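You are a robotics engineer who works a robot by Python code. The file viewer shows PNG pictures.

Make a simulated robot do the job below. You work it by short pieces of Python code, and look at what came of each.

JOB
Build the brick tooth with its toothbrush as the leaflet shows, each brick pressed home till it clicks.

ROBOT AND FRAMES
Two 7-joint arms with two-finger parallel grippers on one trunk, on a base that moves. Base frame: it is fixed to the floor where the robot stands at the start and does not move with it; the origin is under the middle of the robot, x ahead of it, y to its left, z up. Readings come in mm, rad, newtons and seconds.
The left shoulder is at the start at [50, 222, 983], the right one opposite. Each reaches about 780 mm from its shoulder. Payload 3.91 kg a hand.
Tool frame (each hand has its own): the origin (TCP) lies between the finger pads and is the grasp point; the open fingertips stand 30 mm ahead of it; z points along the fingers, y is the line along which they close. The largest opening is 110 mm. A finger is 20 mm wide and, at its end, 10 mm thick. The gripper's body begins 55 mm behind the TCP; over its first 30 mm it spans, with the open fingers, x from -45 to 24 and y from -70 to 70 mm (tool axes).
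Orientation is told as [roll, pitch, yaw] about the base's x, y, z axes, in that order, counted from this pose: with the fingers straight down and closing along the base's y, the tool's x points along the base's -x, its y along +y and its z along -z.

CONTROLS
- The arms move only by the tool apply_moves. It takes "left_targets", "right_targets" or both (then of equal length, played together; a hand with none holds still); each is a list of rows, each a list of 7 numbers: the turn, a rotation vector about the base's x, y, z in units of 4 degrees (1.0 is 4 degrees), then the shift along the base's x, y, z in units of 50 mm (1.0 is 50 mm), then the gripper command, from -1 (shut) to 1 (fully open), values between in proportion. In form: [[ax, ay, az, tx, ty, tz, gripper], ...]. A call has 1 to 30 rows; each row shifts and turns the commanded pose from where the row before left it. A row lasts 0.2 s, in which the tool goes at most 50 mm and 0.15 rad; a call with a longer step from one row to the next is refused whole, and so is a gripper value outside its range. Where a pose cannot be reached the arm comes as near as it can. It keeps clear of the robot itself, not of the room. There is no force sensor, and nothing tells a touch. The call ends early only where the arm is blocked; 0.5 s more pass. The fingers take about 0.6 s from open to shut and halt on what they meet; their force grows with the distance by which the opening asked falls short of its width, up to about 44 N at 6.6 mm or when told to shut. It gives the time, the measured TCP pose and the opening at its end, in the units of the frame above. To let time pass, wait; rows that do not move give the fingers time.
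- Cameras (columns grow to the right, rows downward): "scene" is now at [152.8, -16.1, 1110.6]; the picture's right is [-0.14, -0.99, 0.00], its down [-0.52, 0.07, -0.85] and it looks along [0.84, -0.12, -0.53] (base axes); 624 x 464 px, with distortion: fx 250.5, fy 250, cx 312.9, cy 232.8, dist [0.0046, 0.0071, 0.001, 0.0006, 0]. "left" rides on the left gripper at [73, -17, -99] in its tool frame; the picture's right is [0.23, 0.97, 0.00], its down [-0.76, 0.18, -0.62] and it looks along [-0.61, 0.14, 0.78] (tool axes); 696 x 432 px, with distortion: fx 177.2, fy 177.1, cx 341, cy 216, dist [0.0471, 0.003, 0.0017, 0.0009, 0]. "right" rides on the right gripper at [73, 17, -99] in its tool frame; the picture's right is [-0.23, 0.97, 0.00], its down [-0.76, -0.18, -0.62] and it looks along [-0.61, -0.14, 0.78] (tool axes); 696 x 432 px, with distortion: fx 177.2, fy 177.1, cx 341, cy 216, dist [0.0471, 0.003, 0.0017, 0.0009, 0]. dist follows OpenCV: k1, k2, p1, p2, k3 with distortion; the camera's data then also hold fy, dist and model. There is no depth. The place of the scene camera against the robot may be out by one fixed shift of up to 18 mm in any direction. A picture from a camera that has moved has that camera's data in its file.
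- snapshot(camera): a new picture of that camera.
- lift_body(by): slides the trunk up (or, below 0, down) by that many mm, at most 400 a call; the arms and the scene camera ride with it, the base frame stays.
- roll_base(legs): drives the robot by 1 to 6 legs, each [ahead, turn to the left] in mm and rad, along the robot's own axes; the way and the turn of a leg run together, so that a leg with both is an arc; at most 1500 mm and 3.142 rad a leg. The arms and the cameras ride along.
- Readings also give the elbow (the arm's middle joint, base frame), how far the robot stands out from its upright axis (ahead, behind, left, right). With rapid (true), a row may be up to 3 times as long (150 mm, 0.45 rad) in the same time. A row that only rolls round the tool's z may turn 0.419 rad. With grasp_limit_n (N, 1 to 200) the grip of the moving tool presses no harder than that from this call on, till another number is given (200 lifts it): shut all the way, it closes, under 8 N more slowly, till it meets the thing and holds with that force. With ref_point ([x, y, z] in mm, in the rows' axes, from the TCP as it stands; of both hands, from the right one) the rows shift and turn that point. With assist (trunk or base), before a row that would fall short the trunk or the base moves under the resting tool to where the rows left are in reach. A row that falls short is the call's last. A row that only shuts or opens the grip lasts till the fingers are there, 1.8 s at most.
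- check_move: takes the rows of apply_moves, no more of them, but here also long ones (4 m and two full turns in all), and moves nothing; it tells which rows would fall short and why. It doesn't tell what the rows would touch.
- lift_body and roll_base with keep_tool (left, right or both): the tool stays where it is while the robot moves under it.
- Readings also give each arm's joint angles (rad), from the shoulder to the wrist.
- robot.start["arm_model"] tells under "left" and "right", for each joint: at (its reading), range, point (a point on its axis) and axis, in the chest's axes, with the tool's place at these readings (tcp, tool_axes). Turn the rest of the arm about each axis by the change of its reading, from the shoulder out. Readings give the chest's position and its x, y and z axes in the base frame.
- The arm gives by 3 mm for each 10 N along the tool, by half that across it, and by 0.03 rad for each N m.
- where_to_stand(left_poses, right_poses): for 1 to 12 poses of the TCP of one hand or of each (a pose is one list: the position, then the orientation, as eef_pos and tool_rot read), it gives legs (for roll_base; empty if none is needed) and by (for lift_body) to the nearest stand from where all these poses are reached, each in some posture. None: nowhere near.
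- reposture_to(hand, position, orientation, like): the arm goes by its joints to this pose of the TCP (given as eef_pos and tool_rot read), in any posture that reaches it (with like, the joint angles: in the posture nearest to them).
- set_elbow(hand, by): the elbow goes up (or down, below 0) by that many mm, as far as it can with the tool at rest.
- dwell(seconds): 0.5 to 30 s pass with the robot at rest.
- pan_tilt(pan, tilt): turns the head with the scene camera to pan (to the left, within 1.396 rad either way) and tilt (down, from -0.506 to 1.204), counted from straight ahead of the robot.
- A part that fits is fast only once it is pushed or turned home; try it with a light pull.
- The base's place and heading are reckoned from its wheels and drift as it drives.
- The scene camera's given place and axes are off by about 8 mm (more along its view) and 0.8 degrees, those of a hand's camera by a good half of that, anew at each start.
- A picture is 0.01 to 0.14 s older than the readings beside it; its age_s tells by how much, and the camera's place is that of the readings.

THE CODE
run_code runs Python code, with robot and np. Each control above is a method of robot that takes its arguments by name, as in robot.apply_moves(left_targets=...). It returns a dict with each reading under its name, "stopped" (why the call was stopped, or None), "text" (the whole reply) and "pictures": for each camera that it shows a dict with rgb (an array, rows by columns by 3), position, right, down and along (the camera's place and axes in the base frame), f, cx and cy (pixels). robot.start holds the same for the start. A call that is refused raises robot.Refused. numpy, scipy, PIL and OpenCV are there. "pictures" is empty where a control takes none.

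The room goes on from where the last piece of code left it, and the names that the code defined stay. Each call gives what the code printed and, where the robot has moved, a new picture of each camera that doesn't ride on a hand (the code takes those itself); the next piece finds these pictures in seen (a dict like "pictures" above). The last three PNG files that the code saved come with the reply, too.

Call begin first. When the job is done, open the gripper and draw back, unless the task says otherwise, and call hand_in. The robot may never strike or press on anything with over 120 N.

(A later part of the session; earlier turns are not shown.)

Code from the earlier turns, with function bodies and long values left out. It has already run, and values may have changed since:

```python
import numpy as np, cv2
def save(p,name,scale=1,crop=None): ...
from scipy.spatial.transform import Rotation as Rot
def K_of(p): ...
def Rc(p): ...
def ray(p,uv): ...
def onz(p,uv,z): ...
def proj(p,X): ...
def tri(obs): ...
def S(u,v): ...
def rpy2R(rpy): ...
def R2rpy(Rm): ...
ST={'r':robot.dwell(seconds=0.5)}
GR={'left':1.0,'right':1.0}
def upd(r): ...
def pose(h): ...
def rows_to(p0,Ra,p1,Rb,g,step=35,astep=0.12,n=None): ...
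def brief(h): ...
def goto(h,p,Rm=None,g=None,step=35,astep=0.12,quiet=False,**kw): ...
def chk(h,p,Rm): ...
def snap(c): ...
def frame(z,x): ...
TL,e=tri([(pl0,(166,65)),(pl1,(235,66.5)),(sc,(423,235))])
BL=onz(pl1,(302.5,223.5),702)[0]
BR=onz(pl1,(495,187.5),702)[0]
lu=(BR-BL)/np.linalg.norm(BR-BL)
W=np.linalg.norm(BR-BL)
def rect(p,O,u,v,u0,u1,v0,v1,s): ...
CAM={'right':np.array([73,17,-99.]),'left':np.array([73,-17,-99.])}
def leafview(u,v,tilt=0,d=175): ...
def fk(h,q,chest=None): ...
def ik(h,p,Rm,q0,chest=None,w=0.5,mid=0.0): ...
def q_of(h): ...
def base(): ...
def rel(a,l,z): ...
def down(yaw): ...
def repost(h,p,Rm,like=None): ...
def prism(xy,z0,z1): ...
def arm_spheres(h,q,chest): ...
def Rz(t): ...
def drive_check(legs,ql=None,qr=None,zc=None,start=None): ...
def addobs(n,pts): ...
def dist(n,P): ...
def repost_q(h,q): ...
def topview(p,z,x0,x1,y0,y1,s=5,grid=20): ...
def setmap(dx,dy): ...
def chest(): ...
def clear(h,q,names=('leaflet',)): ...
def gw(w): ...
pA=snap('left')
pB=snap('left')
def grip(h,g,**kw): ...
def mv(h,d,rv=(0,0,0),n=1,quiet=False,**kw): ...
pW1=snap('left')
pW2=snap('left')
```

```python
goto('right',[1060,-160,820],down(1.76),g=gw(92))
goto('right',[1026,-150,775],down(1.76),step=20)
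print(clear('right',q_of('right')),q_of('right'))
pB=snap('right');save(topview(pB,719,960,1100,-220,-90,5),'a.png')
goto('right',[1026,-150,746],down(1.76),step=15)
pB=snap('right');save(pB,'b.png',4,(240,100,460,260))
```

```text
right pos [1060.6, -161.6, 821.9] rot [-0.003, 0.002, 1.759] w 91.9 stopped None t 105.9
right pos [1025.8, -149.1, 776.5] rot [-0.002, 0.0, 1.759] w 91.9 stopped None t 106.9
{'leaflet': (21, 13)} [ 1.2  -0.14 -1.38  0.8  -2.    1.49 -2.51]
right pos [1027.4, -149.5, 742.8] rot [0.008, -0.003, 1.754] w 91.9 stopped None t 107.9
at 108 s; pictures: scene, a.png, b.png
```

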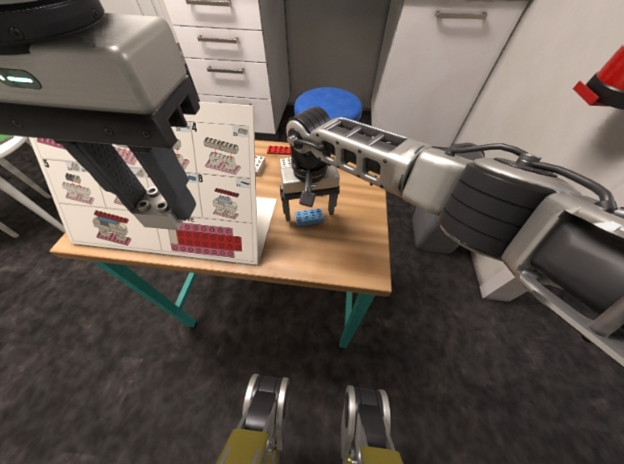

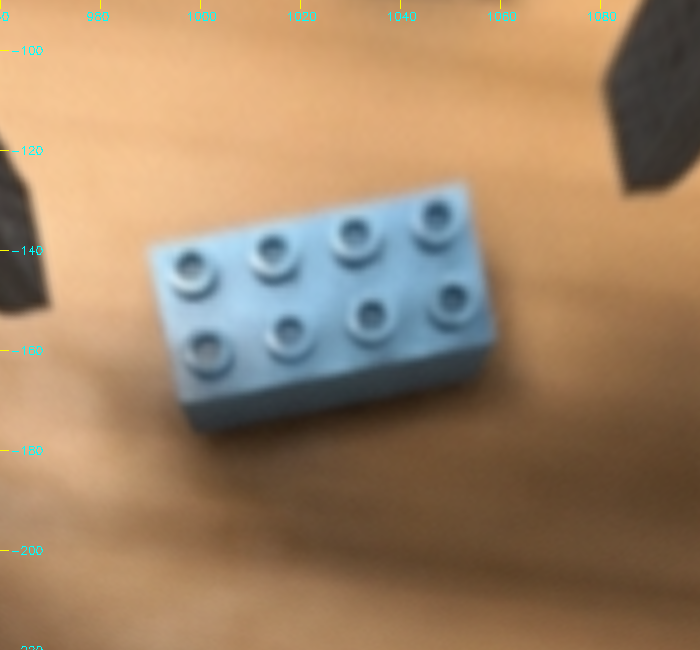

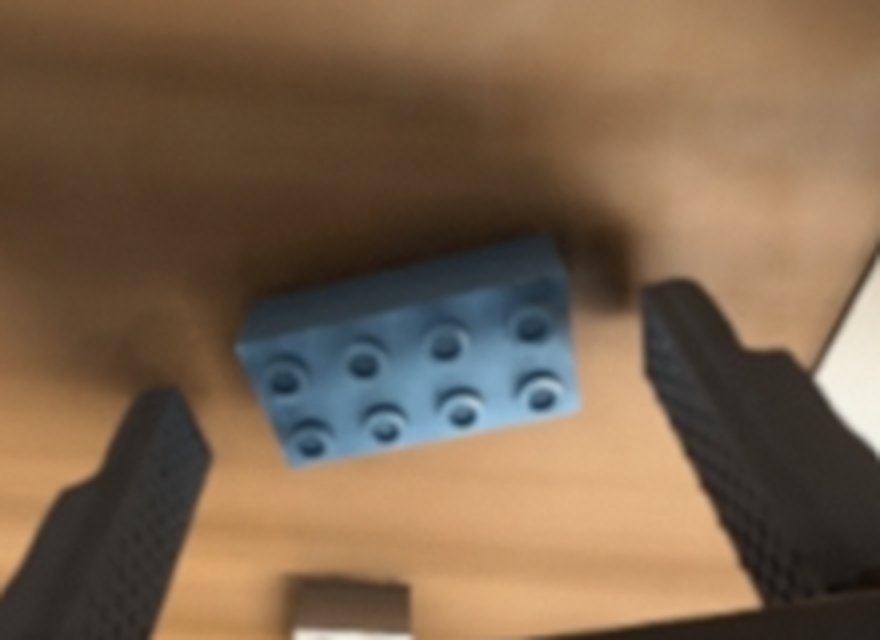

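```python
upd(robot.dwell(seconds=0.5));brief('right')
p0,_=pose('right')
mv('right',np.array([1025,-150,738])-p0,n=2)
grip('right',-1,grasp_limit_n=30)
zBlue=pose('right')[0][2]
mv('right',[10,-10,50],n=4)
save(snap('right'),'b.png',4,(240,100,460,260))
goto('right',[1070,-250,830],down(1.46))
upd(robot.lift_body(by=130,keep_tool='both')); print(ST['r']['chest position'],ST['r']['stopped'])
goto('left',rel(360,200,1060),down(1.46))
goto('right',rel(380,10,840),down(1.46))
print(q_of('left'),q_of('right'),ST['r']['stands out'])
legs=[[-55,0],[0,-1.57],[-720,0]]
drive_check(legs)
```

```text
right pos [1027.3, -149.7, 743.0] rot [0.008, -0.001, 1.754] w 91.9 stopped None t 108.4
right pos [1024.0, -150.3, 740.3] rot [0.008, -0.001, 1.754] w 91.9 stopped None t 109.0
right pos [1023.9, -150.3, 740.2] rot [0.008, -0.001, 1.754] w 62.5 stopped None t 110.8
right pos [1034.3, -159.8, 790.6] rot [0.005, -0.001, 1.756] w 62.5 stopped None t 112.0
right pos [1070.2, -249.1, 829.9] rot [0.002, -0.001, 1.465] w 62.5 stopped None t 113.1
[1025.9, -662.5, 1227.6] None
left pos [868.4, -284.3, 1058.2] rot [0.003, 0.002, 1.46] w 30.6 stopped None t 116.6
right pos [1060.7, -284.1, 840.7] rot [0.002, -0.001, 1.457] w 62.5 stopped None t 117.5
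[ 1.58  0.97 -1.51  2.16  1.61 -1.63  1.19] [ 0.92  0.21 -1.44  1.54 -2.2   1.52 -1.84] [425.0, 293.0, 516.0, 324.0]
[-55, 0] -> [1023. -718.] 1.46 {('R', 'table'): 108, ('R', 'leaflet'): 85, ('base', 'table'): 53}
[0, -1.57] -> [1023. -718.] -0.11 {('R', 'table'): 109, ('R', 'shelf'): 48, ('base', 'table'): 106}
[-720, 0] -> [ 307. -640.] -0.11 {('R', 'shelf'): 35, ('base', 'table'): 106}
at 118 s; pictures: scene, b.png
```

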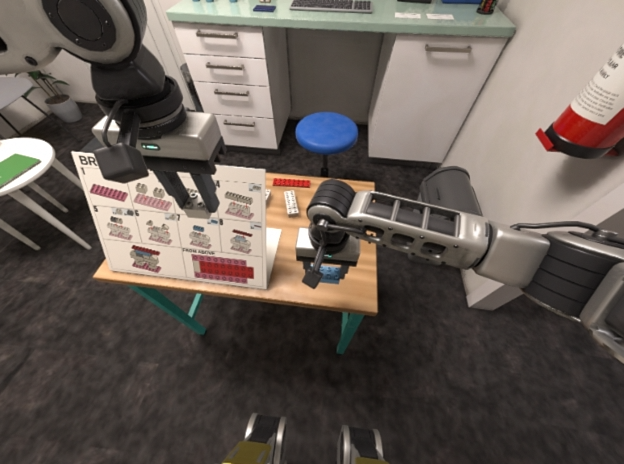

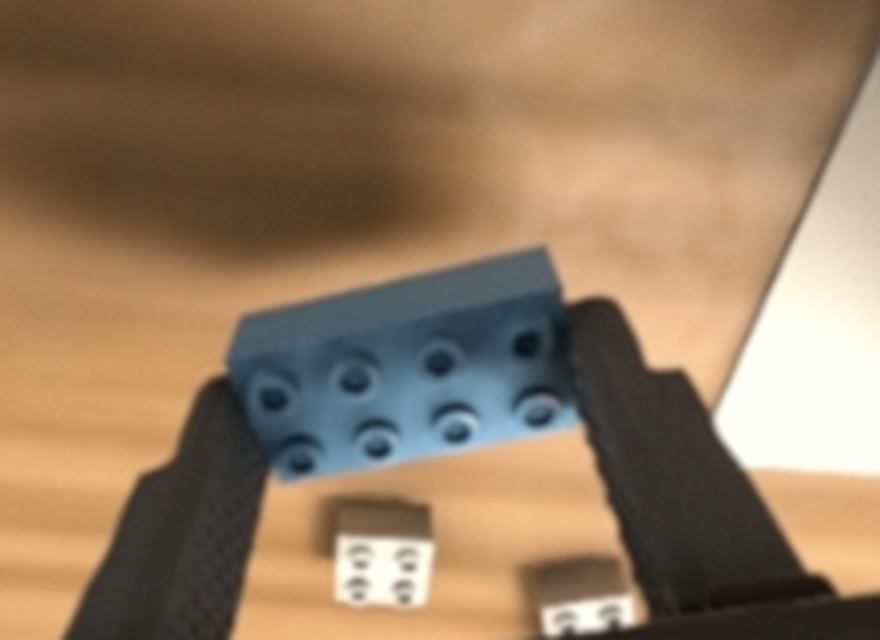

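```python
def roll(legs):
    r=upd(robot.roll_base(legs=[[float(a),float(b)] for a,b in legs])); print(r['stopped'],r['robot x, y, heading'],r['left_width'],r['right_width']); return r
roll([[-40,0]])
roll([[0,-0.11-base()[1]]])
drive_check([[-720,0]])
if not ST['r']['stopped']: roll([[-720,0]])
drive_check([[-440,-1.28]])
robot.pan_tilt(pan=1.2,tilt=0.7)
```

```text
None [1020.7, -703.5, 1.462] 30.6 62.5
None [1023.3, -704.9, -0.082] 30.6 62.5
[-720, 0] -> [ 306. -646.] -0.08 {('R', 'shelf'): 38, ('base', 'table'): 94}
None [306.4, -645.0, -0.087] 30.6 62.5
[-440, -1.28] -> [  -0. -372.] -1.37 {('R', 'shelf'): 34}
at 129 s; pictures: scene
```

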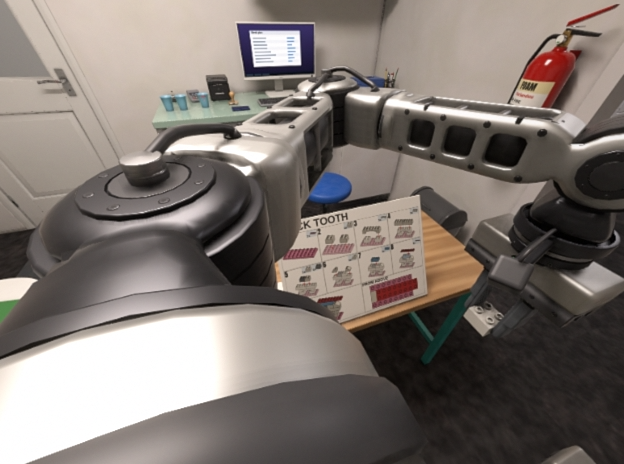

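```python
setmap(5,3)
legs=[[-440,-1.28],[0,2.8]]
drive_check(legs)
roll(legs[:1])
if not ST['r']['stopped']: roll([[0,1.45-base()[1]]])
robot.pan_tilt(pan=0.1,tilt=0.85)
pc4=snap('scene');save(pc4,'a.png',2)
```

```text
[-440, -1.28] -> [  -0. -372.] -1.37 {('R', 'shelf'): 34}
[0, 2.8] -> [  -0. -372.] 1.43 {}
None [-7.5, -366.0, -1.354] 30.6 62.5
None [-4.2, -366.0, 1.389] 30.6 62.5
at 141 s; pictures: scene, a.png
```

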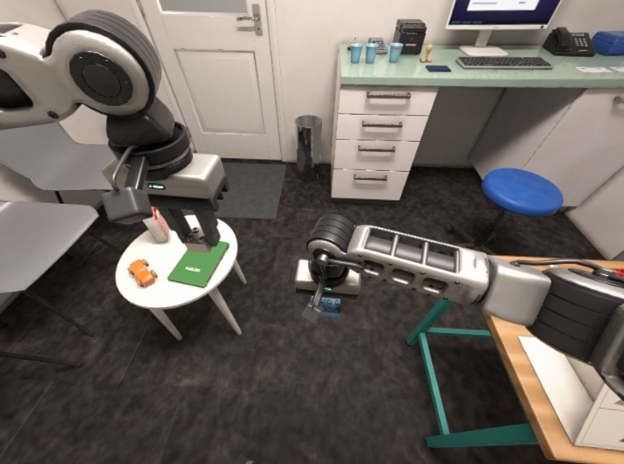

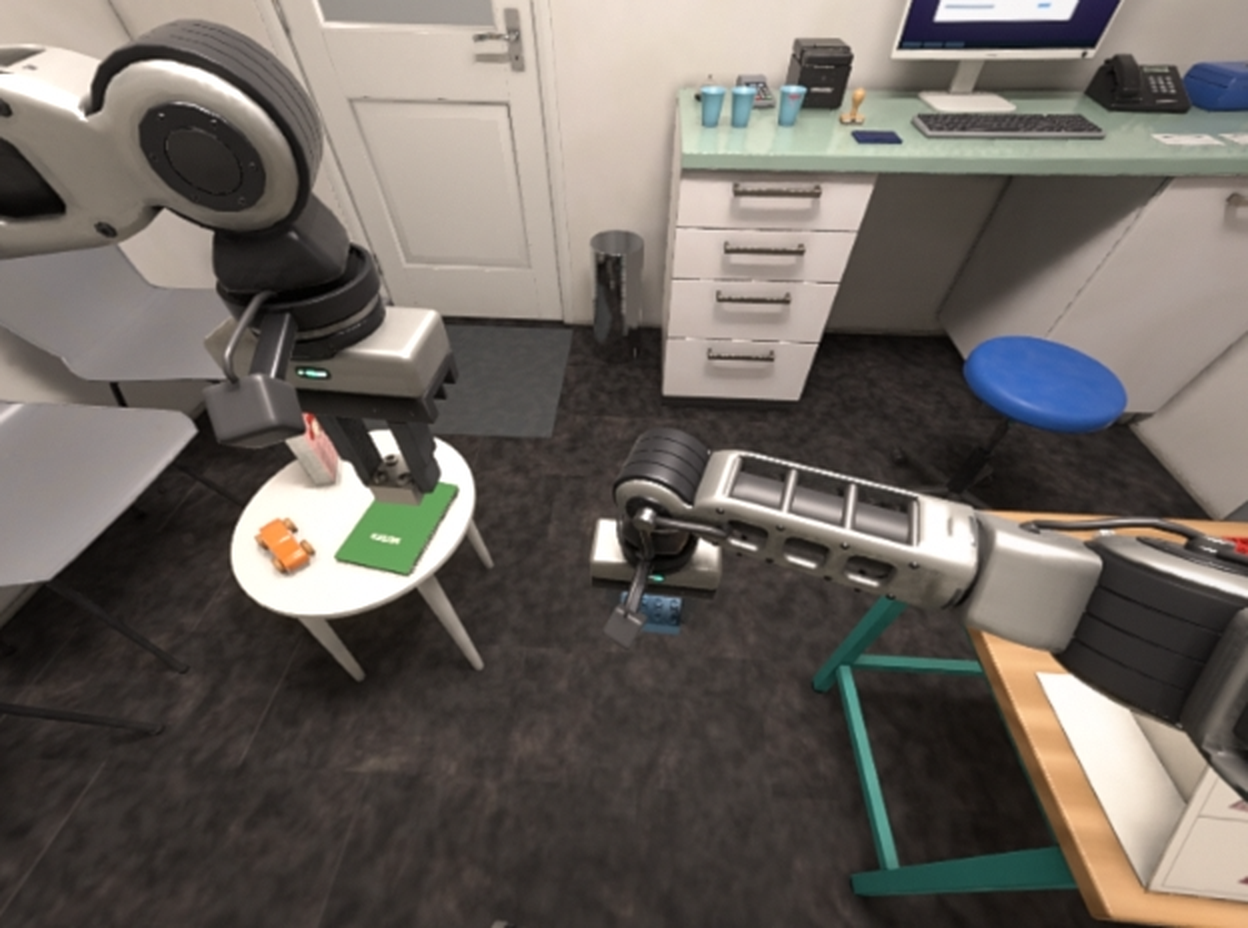

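```python
print('table legs',onz(pc4,[(815/2,688/2),(855/2,885/2)],0))
print('round legs',onz(pc4,[(480/2,668/2),(490/2,567/2),(360/2,680/2)],0))
for z in(400,450,500,550): print(z,onz(pc4,[(476/2,495/2),(232/2,550/2),(330/2,615/2)],z)[:,:2].ravel())
print('stool wheel',onz(pc4,[(898/2,460/2)],0),'drawers',onz(pc4,[(665/2,408/2),(798/2,410/2)],0))
a=np.linspace(0,2*np.pi,16,endpoint=False)
addobs('chair',prism(np.c_[-500+250*np.cos(a),410+250*np.sin(a)],0,600))
addobs('stool',prism([(825,710),(850,690),(1060,660),(965,460),(995,460),(1250,510),(1290,800),(1020,935)],0,560))
legs=[[0,1.44-base()[1]],[640,0],[330,-1.25],[250,0],[0,-1.86],[50,0]]
drive_check(legs)
```

```text
table legs [[ 517.86  147.94    0.  ]
 [ 471.45 -227.07    0.  ]]
round legs [[-332.74  264.54    0.  ]
 [-336.63  562.38    0.  ]
 [-634.58  259.44    0.  ]]
400 [-284.45  519.07 -785.51  410.42 -532.3   242.02]
450 [-268.67  478.65 -742.69  375.87 -503.15  216.55]
500 [-252.89  438.23 -699.88  341.31 -473.99  191.08]
550 [-237.11  397.82 -657.06  306.76 -444.84  165.61]
stool wheel [[1066.75  884.11    0.  ]] drawers [[ 277.81 1222.23    0.  ]
 [ 793.94 1169.57   -0.  ]]
[0, 0.05] -> [  -4. -366.] 1.44 {}
[640, 0] -> [ 79. 269.] 1.44 {('base', 'chair'): 56}
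[330, -1.25] -> [291. 493.] 0.19 {('base', 'table'): 53, ('base', 'chair'): 55}
[250, 0] -> [537. 541.] 0.19 {('base', 'table'): 28, ('base', 'stool'): 39}
[0, -1.86] -> [537. 541.] -1.67 {('R', 'table'): 109, ('base', 'table'): 49, ('base', 'stool'): 39}
[50, 0] -> [532. 491.] -1.67 {('R', 'table'): 109, ('base', 'table'): -1, ('base', 'stool'): 40}
at 141 s; pictures: none, as the robot has not moved
```

```python
legs=[[0,1.43-base()[1]],[680,0],[330,-1.25]]
drive_check(legs)
roll(legs)
robot.pan_tilt(pan=0.0,tilt=1.05)
pc5=snap('scene');save(pc5,'a.png',2)
pr=snap('right');save(pr,'b.png',2)
```

```text
[0, 0.04] -> [  -4. -366.] 1.43 {}
[680, 0] -> [ 91. 307.] 1.43 {('base', 'table'): 105, ('base', 'chair'): 60}
[330, -1.25] -> [305. 530.] 0.18 {('base', 'table'): 77, ('base', 'chair'): 59}
None [310.3, 538.7, 0.176] 30.6 62.5
at 149 s; pictures: scene, a.png, b.png
```

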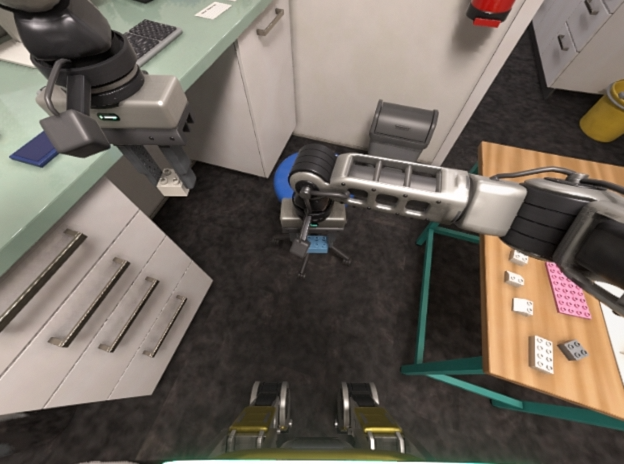

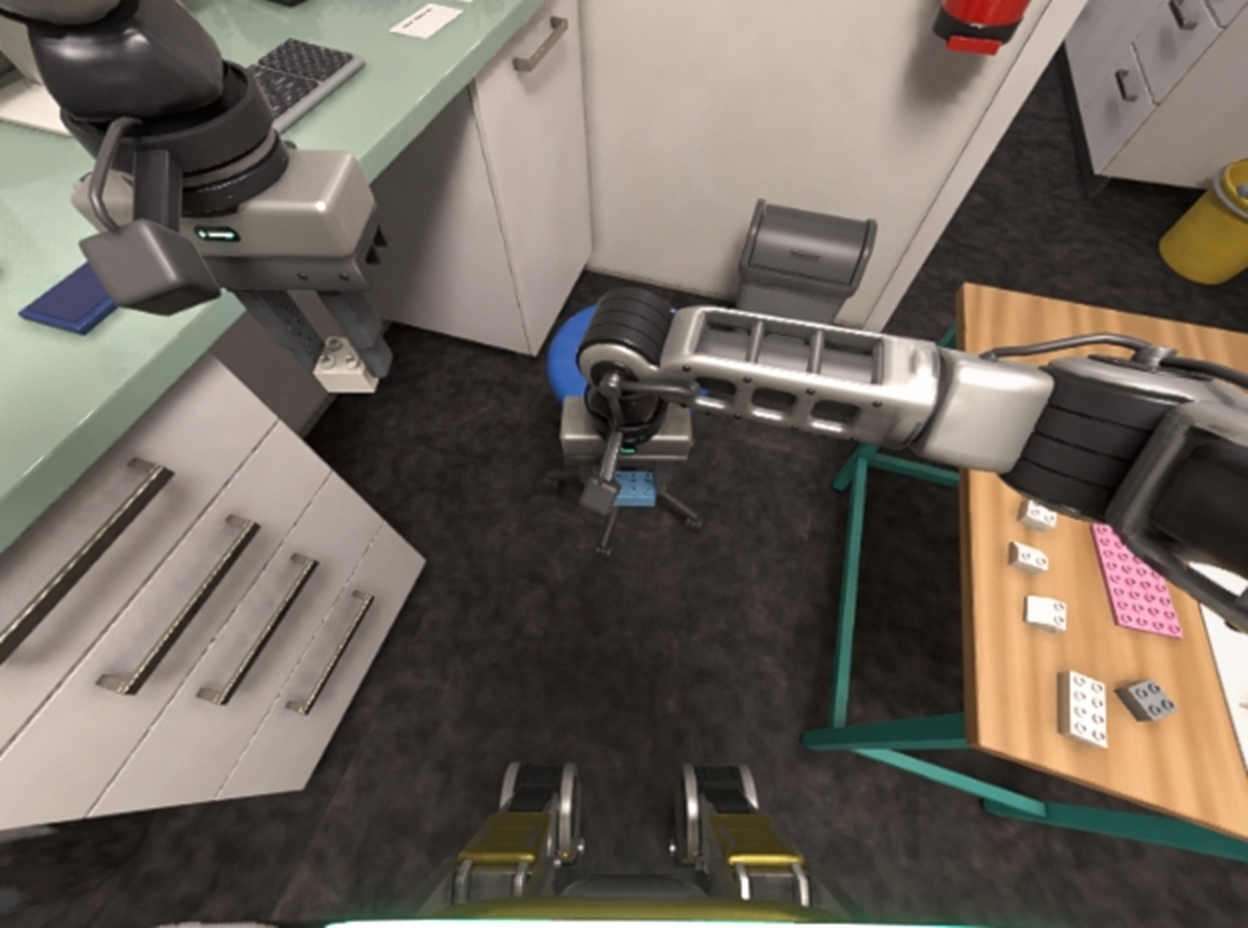

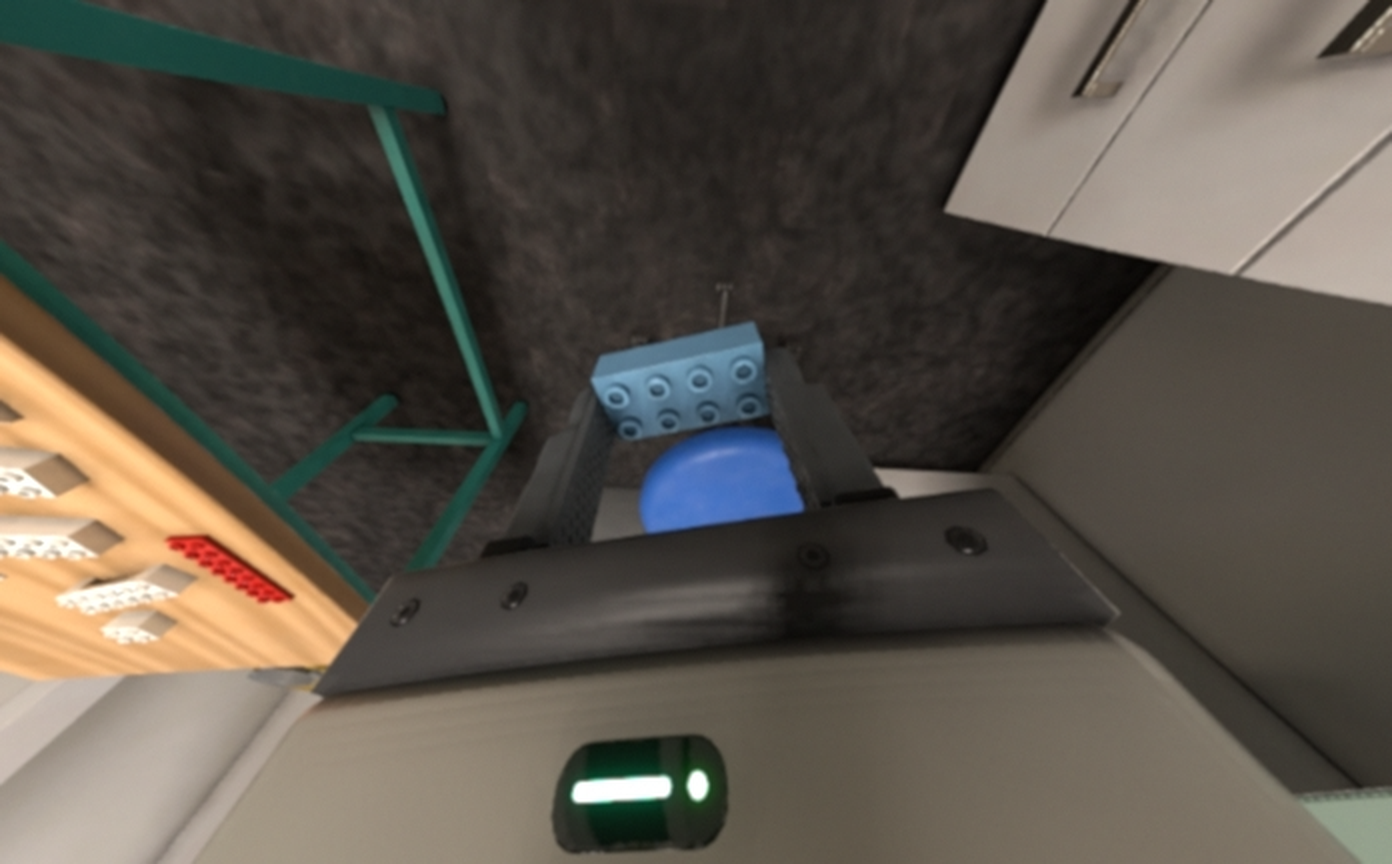

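```python
print('castor',onz(pc5,[(603/2,551/2),(696/2,524/2)],25),onz(pr,[(724/2,287/2),(638/2,342/2)],25))
print('leg',onz(pc5,[(803/2,740/2),(835/2,487/2)],0),onz(pr,[(443/2,103/2),(525/2,405/2)],0))
print('table',onz(pc5,[(975/2,742/2),(964/2,283/2)],700))
print('plate',onz(pc5,[(1117/2,626/2),(1182/2,634/2)],705))
print('drawer',onz(pc5,[(427/2,563/2),(303/2,790/2)],80))
```

```text
castor [[ 881.92  701.16   25.  ]
 [1004.67  463.49   25.  ]] [[ 882.4   706.16   25.  ]
 [1014.13  474.49   25.  ]]
leg [[ 527.91  164.3     0.  ]
 [1205.83   73.15    0.  ]] [[ 537.33  169.59    0.  ]
 [1218.89   86.17    0.  ]]
table [[ 506.18  196.59  700.  ]
 [1244.71   98.65  700.  ]]
plate [[659.55  19.9  705.  ]
 [663.81 -47.95 705.  ]]
drawer [[ 752.08 1129.04   80.  ]
 [ 251.11 1197.44   80.  ]]
at 149 s; pictures: none, as the robot has not moved
```

```python
addobs('stool',prism([(858,710),(875,680),(1080,660),(990,460),(1020,450),(1280,500),(1320,800),(1070,935)],0,560))
addobs('table',prism([(508,198),(448,-260),(1190,-358),(1250,100)],0,700))
legs=[[0,-0.02-base()[1]],[285,0],[0,-1.68]]
drive_check(legs)
roll(legs)
robot.pan_tilt(pan=0.3,tilt=1.0)
pc6=snap('scene');save(pc6,'a.png',2)
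```

```text
[0, -0.2] -> [310. 539.] -0.02 {('base', 'table'): 99}
[285, 0] -> [595. 533.] -0.02 {('base', 'table'): 42, ('base', 'stool'): 20}
[0, -1.68] -> [595. 533.] -1.7 {('R', 'table'): 109, ('base', 'table'): 49, ('base', 'stool'): 20}
None [596.1, 533.3, -1.668] 30.6 62.5
at 157 s; pictures: scene, a.png
```

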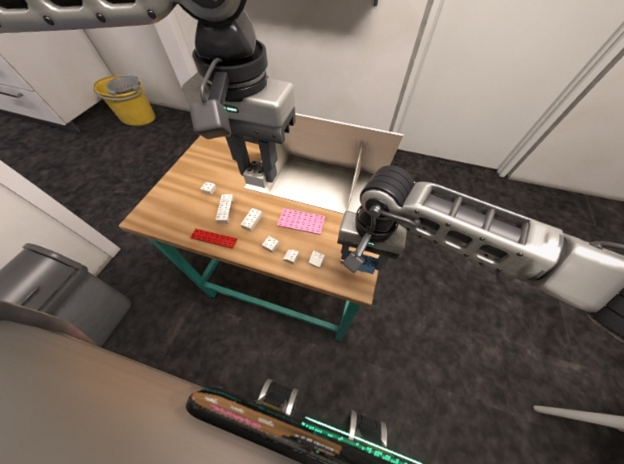

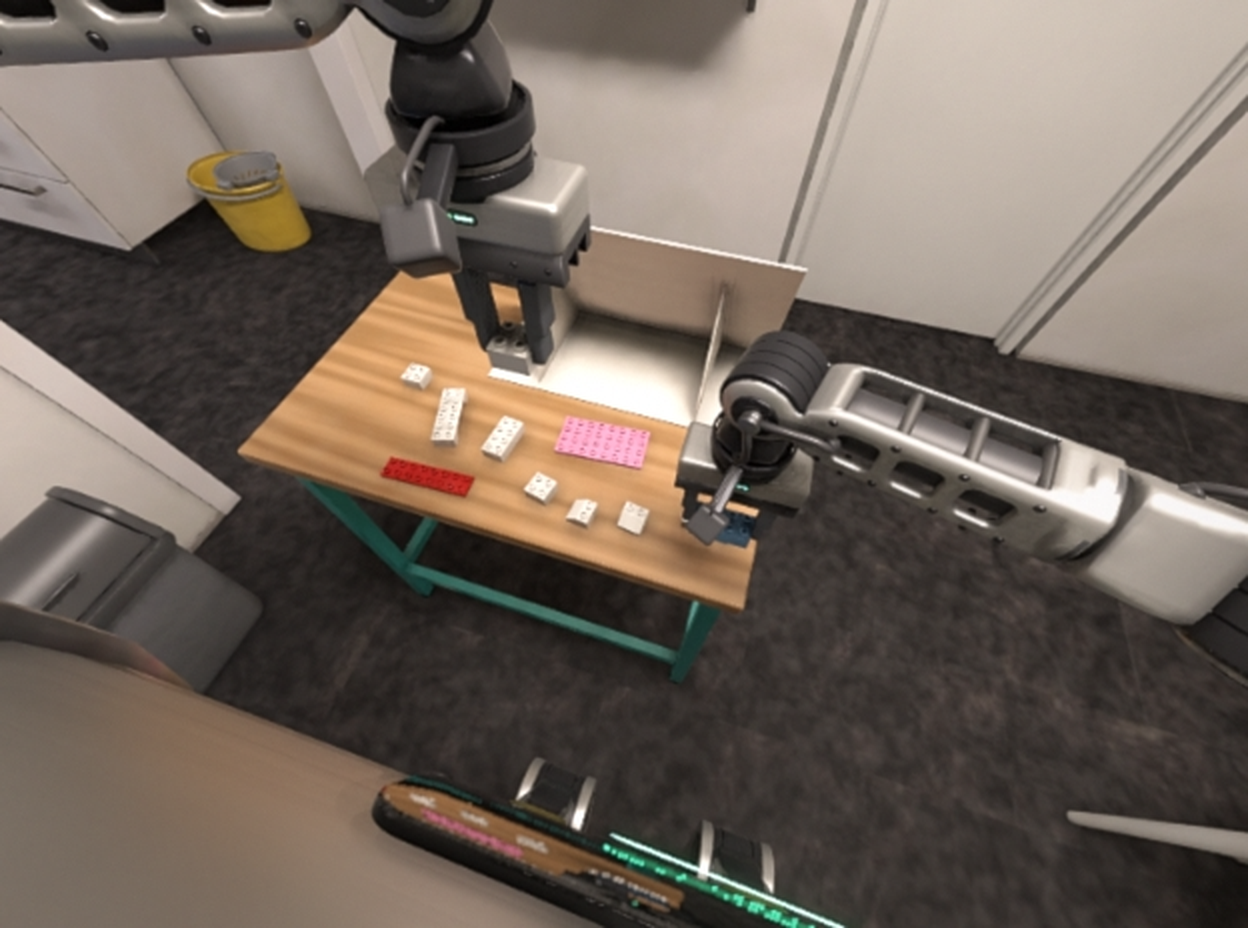

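```python
print('table',onz(pc6,[(743/2,603/2),(239/2,452/2)],700))
print('leg',onz(pc6,[(680/2,682/2)],0))
print('leaf top',onz(pc6,[(805/2,268/2)],965),'stand',onz(pc6,[(490/2,375/2)],700))
PX=dict(wfar=(416,373),arch=(449,413),w24b=(502,436),red=(428,475),w22=(541,484),slopeB=(583,511),slopeA=(633,516),plate=(602,441))
sh=rel(50,222,0);print('shoulder',sh,rel(50,-222,0))
for n,uv in PX.items():
    X=onz(pc6,np.array(uv)/2,719 if n not in('red','plate') else 706)[0];print(n,X,np.linalg.norm((X-sh)[:2]))
```

```text
table [[ 508.13  189.91  700.  ]
 [1254.17  113.31  700.  ]]
leg [[525.71 168.5    0.  ]]
leaf top [[ 515.23 -106.48  965.  ]] stand [[ 945.57 -107.07  700.  ]]
shoulder [812.2  461.99   0.  ] [370.3  505.08   0.  ]
wfar [1052.46  -71.27  719.  ] 584.8857841575134
arch [969.03  -5.11 719.  ] 492.72696062584015
w24b [876.27  19.67 719.  ] 446.939277509786
red [962.19  97.83 706.  ] 393.8437690815528
w22 [796.39  86.68 719.  ] 375.6469565249564
slopeB [729.4  115.51 719.  ] 356.23616534980636
slopeA [662.78 109.31 719.  ] 383.0249363574709
plate [733.37 -10.14 706.  ] 478.6669602624568
at 157 s; pictures: none, as the robot has not moved
```

```python
roll([[33,-0.03]])
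addobs('table',prism([(508,190),(461,-268),(1207,-345),(1254,113)],0,700))
addobs('leaflet',np.array([BL,BR,TL,TL+lu*W,(583,-60,700),(850,-90,700)])+np.array([22,-2,0]))
o,t=base()
goto('left',[800,110,950],down(t))
goto('right',[570,130,830],down(t))
upd(robot.lift_body(by=-170,keep_tool='both')); print(ST['r']['text'])
pr=snap('right');save(topview(pr,719,490,720,-20,200,4),'a.png')
robot.pan_tilt(pan=0.4,tilt=0.85)
```

```text
None [593.5, 499.6, -1.692] 30.6 62.5
left pos [800.2, 111.1, 950.8] rot [0.002, 0.001, -1.697] w 30.6 stopped None t 159.3
right pos [570.7, 128.9, 829.1] rot [0.002, -0.004, -1.689] w 62.5 stopped None t 159.9
clock: 162.8
left_eef_pos: [800.3, 110.1, 952.9]
left_tool_rot: [0.004, -0.001, -1.69]
left_width: 30.6
left_joint angles: [1.7, 1.126, -1.424, 2.126, 1.759, -1.766, 1.028]
left_elbow: [1048.5, 243.9, 1083.2]
right_eef_pos: [571.0, 129.7, 829.9]
right_tool_rot: [0.004, -0.002, -1.689]
right_width: 62.5
right_joint angles: [1.14, 0.164, -1.253, 1.766, -1.962, 1.868, -1.674]
right_elbow: [305.7, 210.1, 943.3]
trunk travel left (down, up): [-303.0, 180.0]
robot x, y, heading: [593.5, 499.5, -1.692]
stands out: [413.0, 293.0, 546.0, 308.0]
chest position: [594.4, 497.6, 1062.4]
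chest axes: [[-0.1244, -0.9922, 0.0], [0.9922, -0.1244, 0.0], [0.0, 0.0, 1.0]]
head pan, tilt: [0.298, 1.0]
at 164 s; pictures: scene, a.png
```

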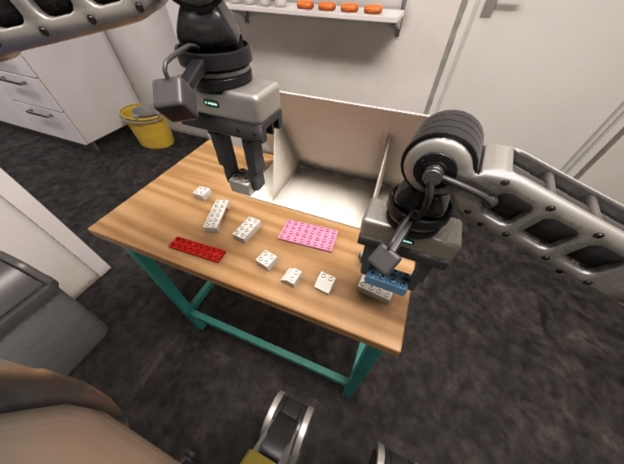

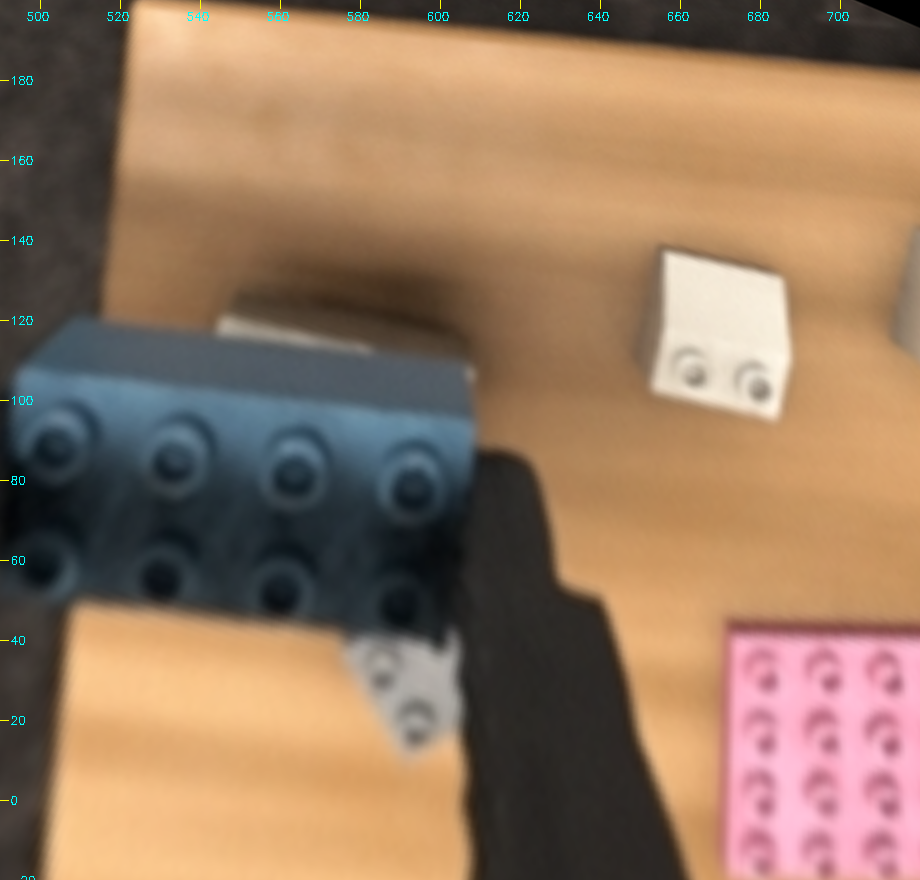

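```python
def settle(h,p,Rm,tol=0.35,atol=0.003,it=4,quiet=False):
    for i in range(it):
        upd(robot.dwell(seconds=0.5))
        p0,Ra=pose(h);d=np.array(p,float)-p0;rv=Rot.from_matrix(Rm@Ra.T).as_rotvec()
        if np.abs(d).max()<tol and np.abs(rv).max()<atol: break
        mv(h,d,rv,n=1,quiet=True)
        if not quiet: print('  corr',d,rv*1000)
    if not quiet: brief(h)
Rr=down(-1.70)
goto('right',[570,162,770],Rr,step=20)
settle('right',[570,162,760],Rr)
pr=snap('right');save(topview(pr,719,490,720,60,220,4),'a.png')
```

```text
right pos [568.7, 162.0, 770.1] rot [-0.001, 0.006, -1.698] w 62.5 stopped None t 165.1
  corr [  1.4   0.3 -10. ] [-6.33 -2.21 -2.01]
  corr [ 0.  -0.8  0.2] [3.11 0.6  6.  ]
  corr [-0.8 -0.4  1.3] [ 3.97 -0.51 -2.  ]
  corr [-0.8  0.5 -1.4] [-7.58 -4.07 -3.02]
right pos [568.8, 161.8, 759.3] rot [0.001, -0.003, -1.707] w 62.5 stopped None t 169.2
at 169 s; pictures: scene, a.png
```

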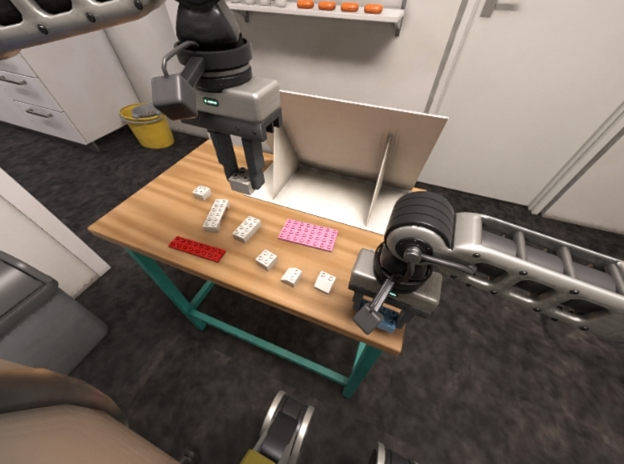

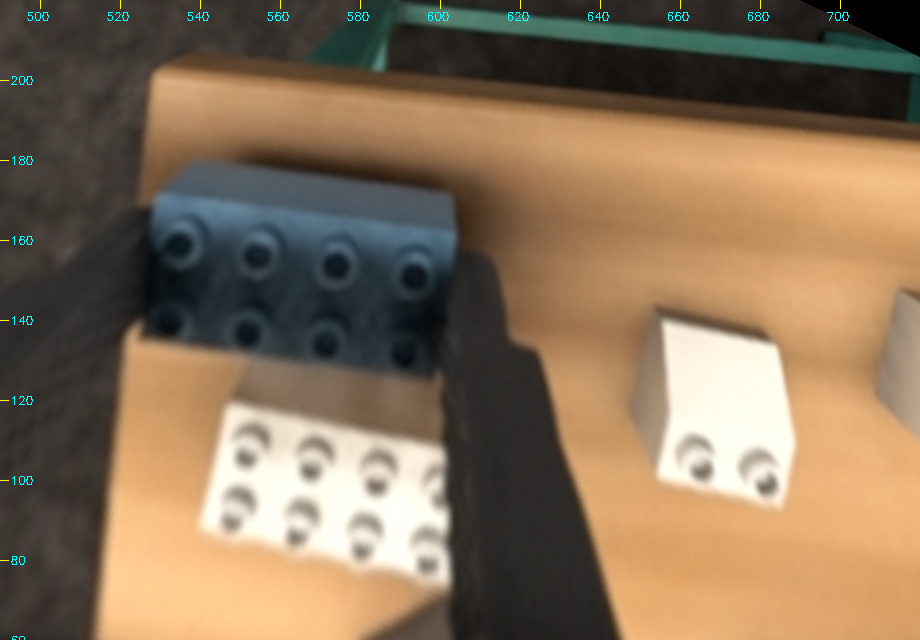

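```python
p0,_=pose('right')
mv('right',[0,0,741.5-p0[2]],n=4)
upd(robot.dwell(seconds=0.5));brief('right')
mv('right',[0,0,-2],n=2)
grip('right',gw(85))
mv('right',[0,0,70],n=4)
pr=snap('right');save(topview(pr,719,490,720,60,220,4),'a.png')
goto('right',[450,180,880],Rr)
```

```text
right pos [569.9, 162.1, 742.1] rot [-0.001, -0.003, -1.707] w 62.5 stopped None t 170.5
right pos [569.8, 162.2, 742.1] rot [-0.001, -0.003, -1.707] w 62.5 stopped None t 171.0
right pos [568.0, 161.8, 740.2] rot [-0.001, -0.003, -1.707] w 62.5 stopped None t 171.7
right pos [568.0, 161.8, 740.1] rot [-0.001, -0.003, -1.707] w 85.2 stopped None t 172.3
right pos [569.7, 162.1, 810.0] rot [0.001, -0.003, -1.707] w 85.2 stopped None t 173.6
right pos [450.1, 180.1, 879.1] rot [0.004, -0.002, -1.697] w 85.2 stopped None t 174.9
at 175 s; pictures: scene, a.png
```

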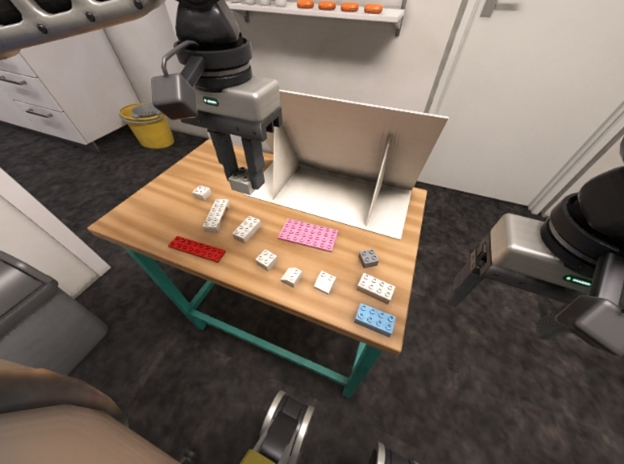

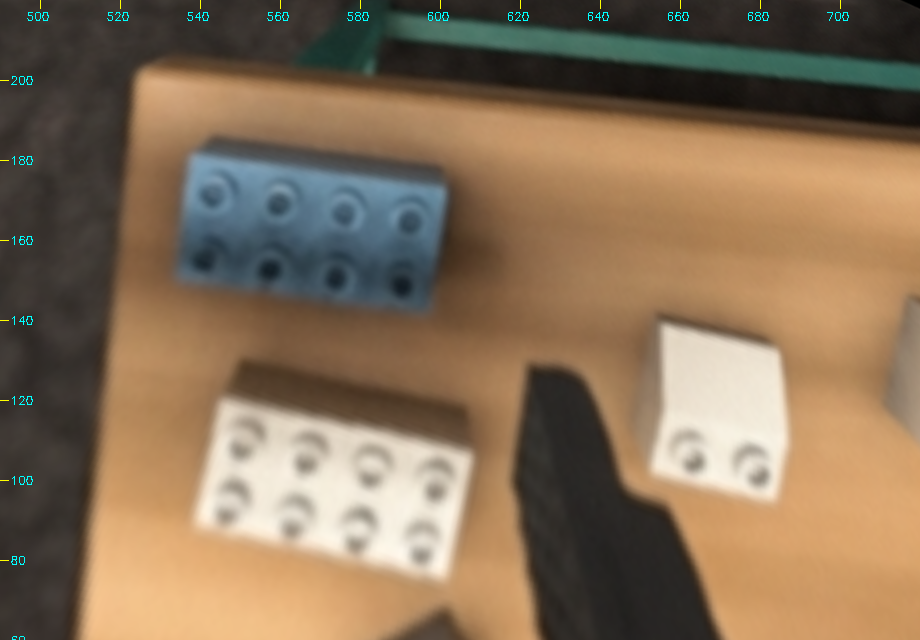

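```python
Rp=down(np.pi)
goto('left',[760,60,880],down(-2.4))
goto('left',[700,10,800],Rp)
upd(robot.dwell(seconds=0.5))
print(q_of('left'),clear('left',q_of('left')),ST['r']['left_elbow'])
p=snap('left');save(p,'b.png',2);save(topview(p,711,650,830,-70,70,6),'a.png')
print({k:v for k,v in p.items() if k!='rgb'},repr(p['position']),p['along'].tolist(),ST['r']['left_eef_pos'])
```

```text
left pos [761.4, 61.0, 880.9] rot [0.0, 0.004, -2.402] w 30.6 stopped None t 177.0
left pos [698.9, 8.5, 799.3] rot [0.004, -0.003, 3.139] w 30.6 stopped None t 178.9
[ 1.4   0.67 -1.57  1.63  1.43 -1.47 -0.47] {'leaflet': (21, 16)} [941.4, 156.5, 1022.1]
{'position': array([772.9,  26.3, 897.5]), 'right': array([ 0.23, -0.97,  0.  ]), 'down': array([-0.76, -0.18,  0.63]), 'along': array([-0.61, -0.14, -0.78]), 'f': 177.2, 'cx': 341.0, 'cy': 216.0, 'fy': 177.1, 'dist': array([0.05, 0.  , 0.  , 0.  , 0.  ]), 'model': 'radial', 'age_s': 0.016} array([772.9,  26.3, 897.5]) [-0.6086, -0.1444, -0.7802] [699.0, 8.7, 799.5]
at 179 s; pictures: scene, b.png, a.png
```

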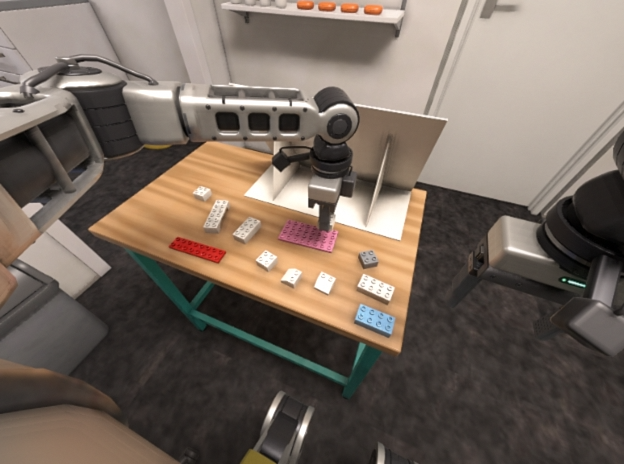

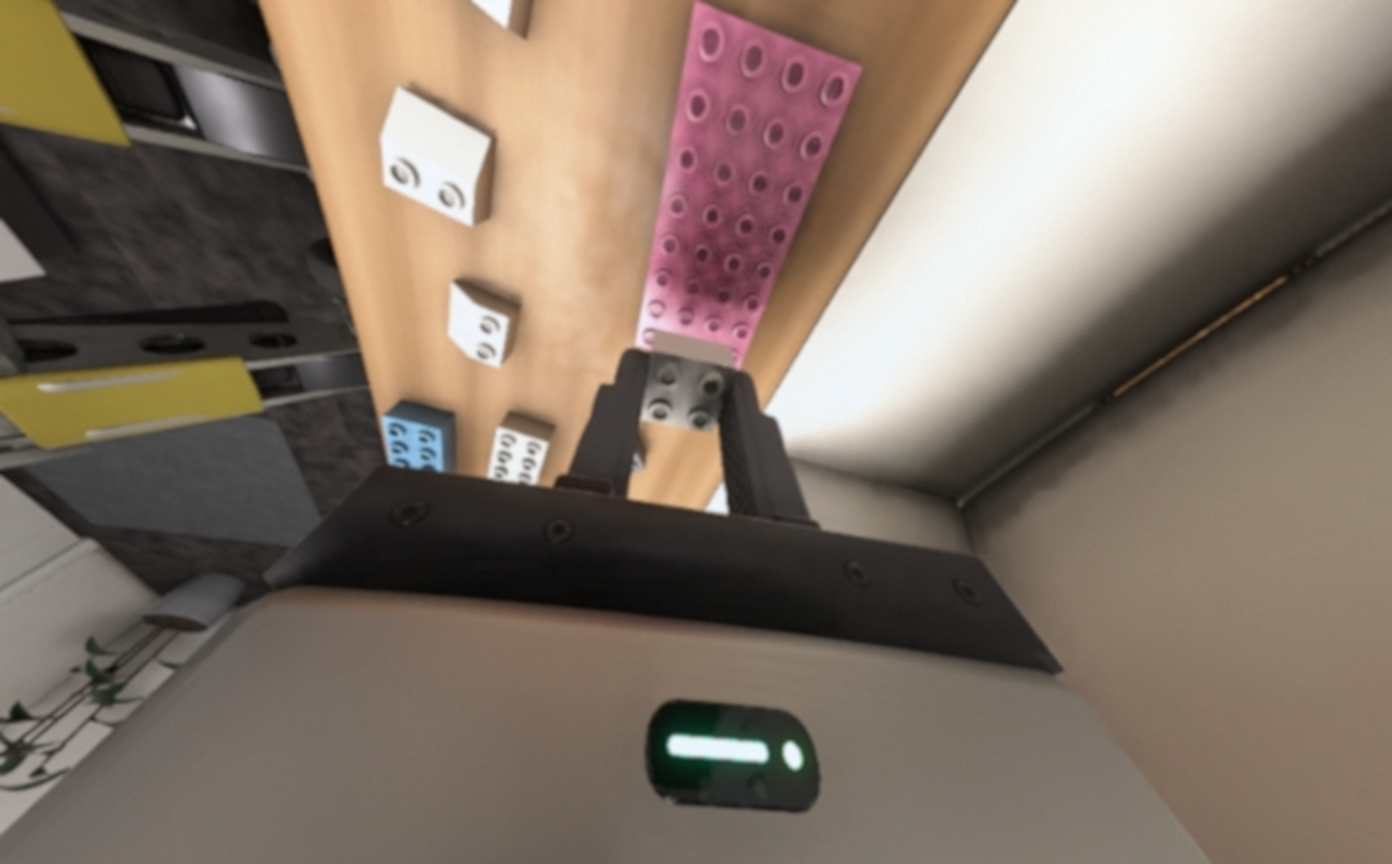

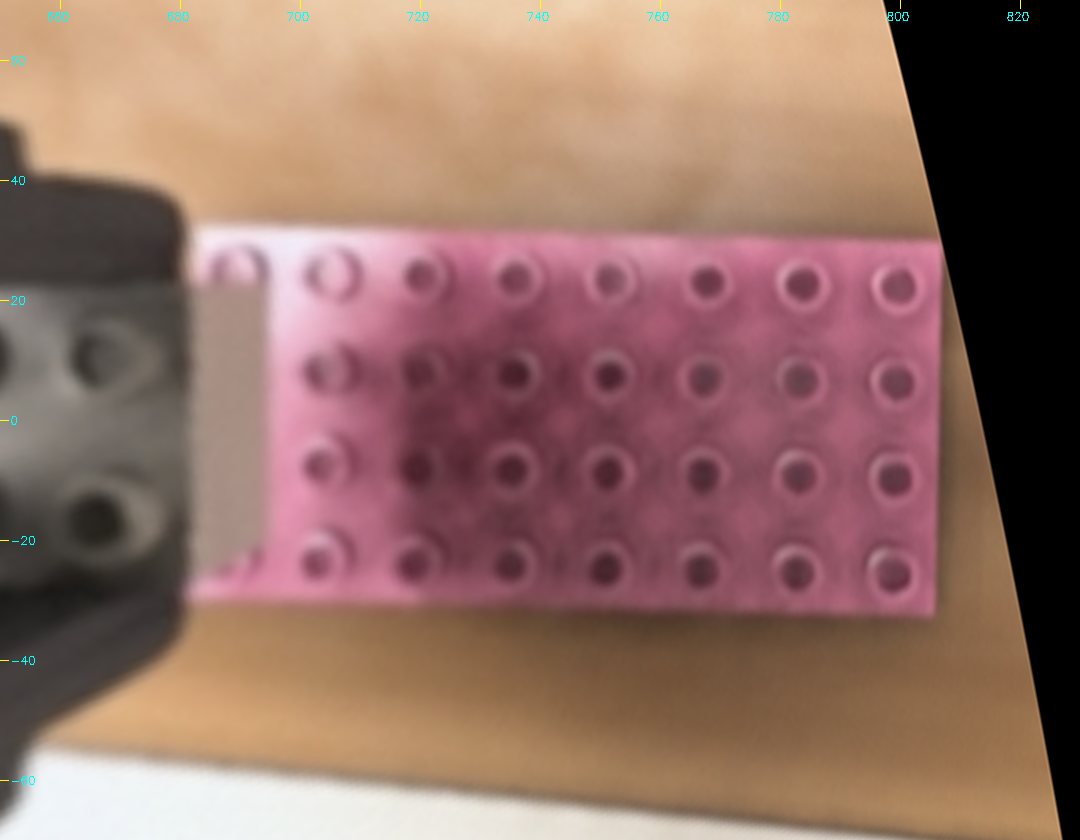

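```python
def shot(h):
    r=upd(robot.dwell(seconds=0.5)); p=snap(h); p['tcp']=np.array(r[h+'_eef_pos'],float); p['R']=rpy2R(r[h+'_tool_rot']); p['w']=r[h+'_width']; p['hand']=h; return p
CV=[]
def view_at(h,tgt,Rm,d,lat=0,up=0.12):
    # camera looks at tgt along a direction a bit toward -x of tool z
    dirv=Rm@np.array([-up,lat,1.]);dirv/=np.linalg.norm(dirv)
    c=np.array(tgt,float)-dirv*d
    return c-Rm@CAM[h]
tg=[743,0,708]
plan=[(np.pi,0,0,190,0,0.15),(np.pi,0,0,250,0.15,0.2),(np.pi,0,0.35,200,0,0.15),(np.pi,-0.35,0,210,0,0.15),(-2.5,0,0,200,0,0.15),(-1.6,0,0,190,0,0.15),(-1.6,0,-0.35,210,0,0.15),(-1.6,0.3,0,210,0,0.15),(-1.6,-0.3,0,210,0,0.15),(-0.8,0,0,200,0,0.15),(-1.6,0,0,230,0.4,0.2),(-1.6,0,0,230,-0.4,0.2),(-2.4,-0.3,0.2,200,0,0.15),(2.6,-0.15,0,210,0,0.15)]
PL=[];q=q_of('left')
for yaw,rx,ry,d,lat,up in plan:
    Rm=Rot.from_euler('xy',[rx,ry]).as_matrix()@down(yaw)
    tcp=view_at('left',tg,Rm,d,lat,up)
    q,e=ik('left',tcp,Rm,q,mid=1);print(tcp,round(e,1),clear('left',q),q[5:]);PL.append((tcp,Rm))
```

```text
[698.18 -17.   796.9 ] 0.0 {'leaflet': (-5, 16)} [-1.44 -0.56]
[718.51  19.38 851.54] 0.0 {'leaflet': (42, 16)} [-1.5  -0.47]
[736.17 -17.   815.66] 0.0 {'leaflet': (1, 16)} [-1.25 -0.8 ]
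[701.15  21.3  815.92] 0.0 {'leaflet': (38, 16)} [-1.4 -0.2]
[718.46 -39.55 806.79] 0.0 {'leaflet': (-11, 13)} [-1.48 -0.02]
[758.68 -45.29 796.9 ] 0.0 {'leaflet': (11, 14)} [-1.44  0.79]
[720.55 -42.33 815.5 ] 0.0 {'leaflet': (8, 14)} [-1.63  0.97]
[758.77 -72.55 799.31] 0.0 {'leaflet': (-42, 11)} [-1.67  0.45]
[758.77  -8.32 824.33] 0.0 {'leaflet': (63, 17)} [-1.36  1.1 ]
[785.38 -19.24 806.79] 0.0 {'leaflet': (14, 14)} [-1.46  1.62]
[675.14 -29.04 818.96] 0.0 {'leaflet': (23, 14)} [-1.47  0.98]
[843.04 -33.94 818.96] 0.0 {'leaflet': (35, 14)} [-1.45  0.65]
[744.14 -10.74 816.67] 0.0 {'leaflet': (27, 16)} [-1.16  0.27]
[698.38  23.17 814.41] 0.0 {'leaflet': (42, 16)} [-1.39 -0.86]
at 179 s; pictures: none, as the robot has not moved
```

```python
def path_clear(h,p0,Ra,p1,Rb,q,n=6):
    rv=Rot.from_matrix(Rb@Ra.T).as_rotvec();m=1e9;em=0
    for s in np.linspace(0,1,n+1)[1:]:
        q,e=ik(h,p0+(np.array(p1)-p0)*s,Rot.from_rotvec(rv*s).as_matrix()@Ra,q,mid=1);m=min(m,clear(h,q)['leaflet'][0]);em=max(em,e)
    return m,em,q
CV=[]
for tcp,Rm in PL:
    tcp=tcp.copy();q=q_of('left')
    while True:
        qq,e=ik('left',tcp,Rm,q,mid=1)
        if clear('left',qq)['leaflet'][0]>=35: break
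        tcp[1]+=5
    m,em,_=path_clear('left',*pose('left'),tcp,Rm,q)
    if m<18: print('skip',tcp,m);continue
    goto('left',tcp,Rm,quiet=True,astep=0.14)
    CV.append(shot('left')); print(len(CV)-1,tcp,m,CV[-1]['tcp'],ST['r']['chest position'])
ims=[topview(p,709,660,830,-50,50,2.4,grid=1000) for p in CV]
while len(ims)%4: ims.append(ims[0]*0)
save(np.vstack([np.hstack(ims[i:i+4]) for i in range(0,len(ims),4)]),'a.png')
```

```text
0 [698.18  28.   796.9 ] 23 [697.6  28.5 796. ] [594.4, 498.3, 1063.1]
1 [718.51  19.38 851.54] 39 [718.3  19.  851.9] [594.2, 498.1, 1058.7]
2 [736.17  18.   815.66] 35 [736.7  17.8 815.2] [594.2, 498.1, 1058.7]
3 [701.15  21.3  815.92] 35 [700.9  21.5 816. ] [594.3, 496.7, 1058.6]
4 [718.46  10.45 806.79] 35 [719.3  10.4 807.6] [593.7, 496.9, 1061.9]
5 [758.68 -20.29 796.9 ] 36 [757.2 -21.1 795.5] [593.7, 496.9, 1062.4]
6 [720.55 -12.33 815.5 ] 35 [720.7 -12.  816.6] [593.7, 496.9, 1062.4]
7 [758.77  17.45 799.31] 35 [761.3  18.  798.4] [593.7, 496.9, 1062.4]
8 [758.77  -8.32 824.33] 51 [758.1  -7.8 824.5] [593.7, 496.9, 1062.4]
9 [785.38   5.76 806.79] 39 [783.3   5.9 807.9] [595.0, 497.8, 1063.1]
10 [675.14 -14.04 818.96] 36 [675.9 -14.3 817.5] [595.0, 497.8, 1063.1]
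11 [843.04 -33.94 818.96] 35 [843.  -34.4 819.5] [592.2, 497.4, 1062.5]
12 [744.14  -0.74 816.67] 37 [744.5  -0.6 817.1] [593.5, 497.8, 1057.9]
13 [698.38  23.17 814.41] 29 [698.7  22.5 813.7] [594.9, 497.2, 1060.3]
at 207 s; pictures: scene, a.png
```

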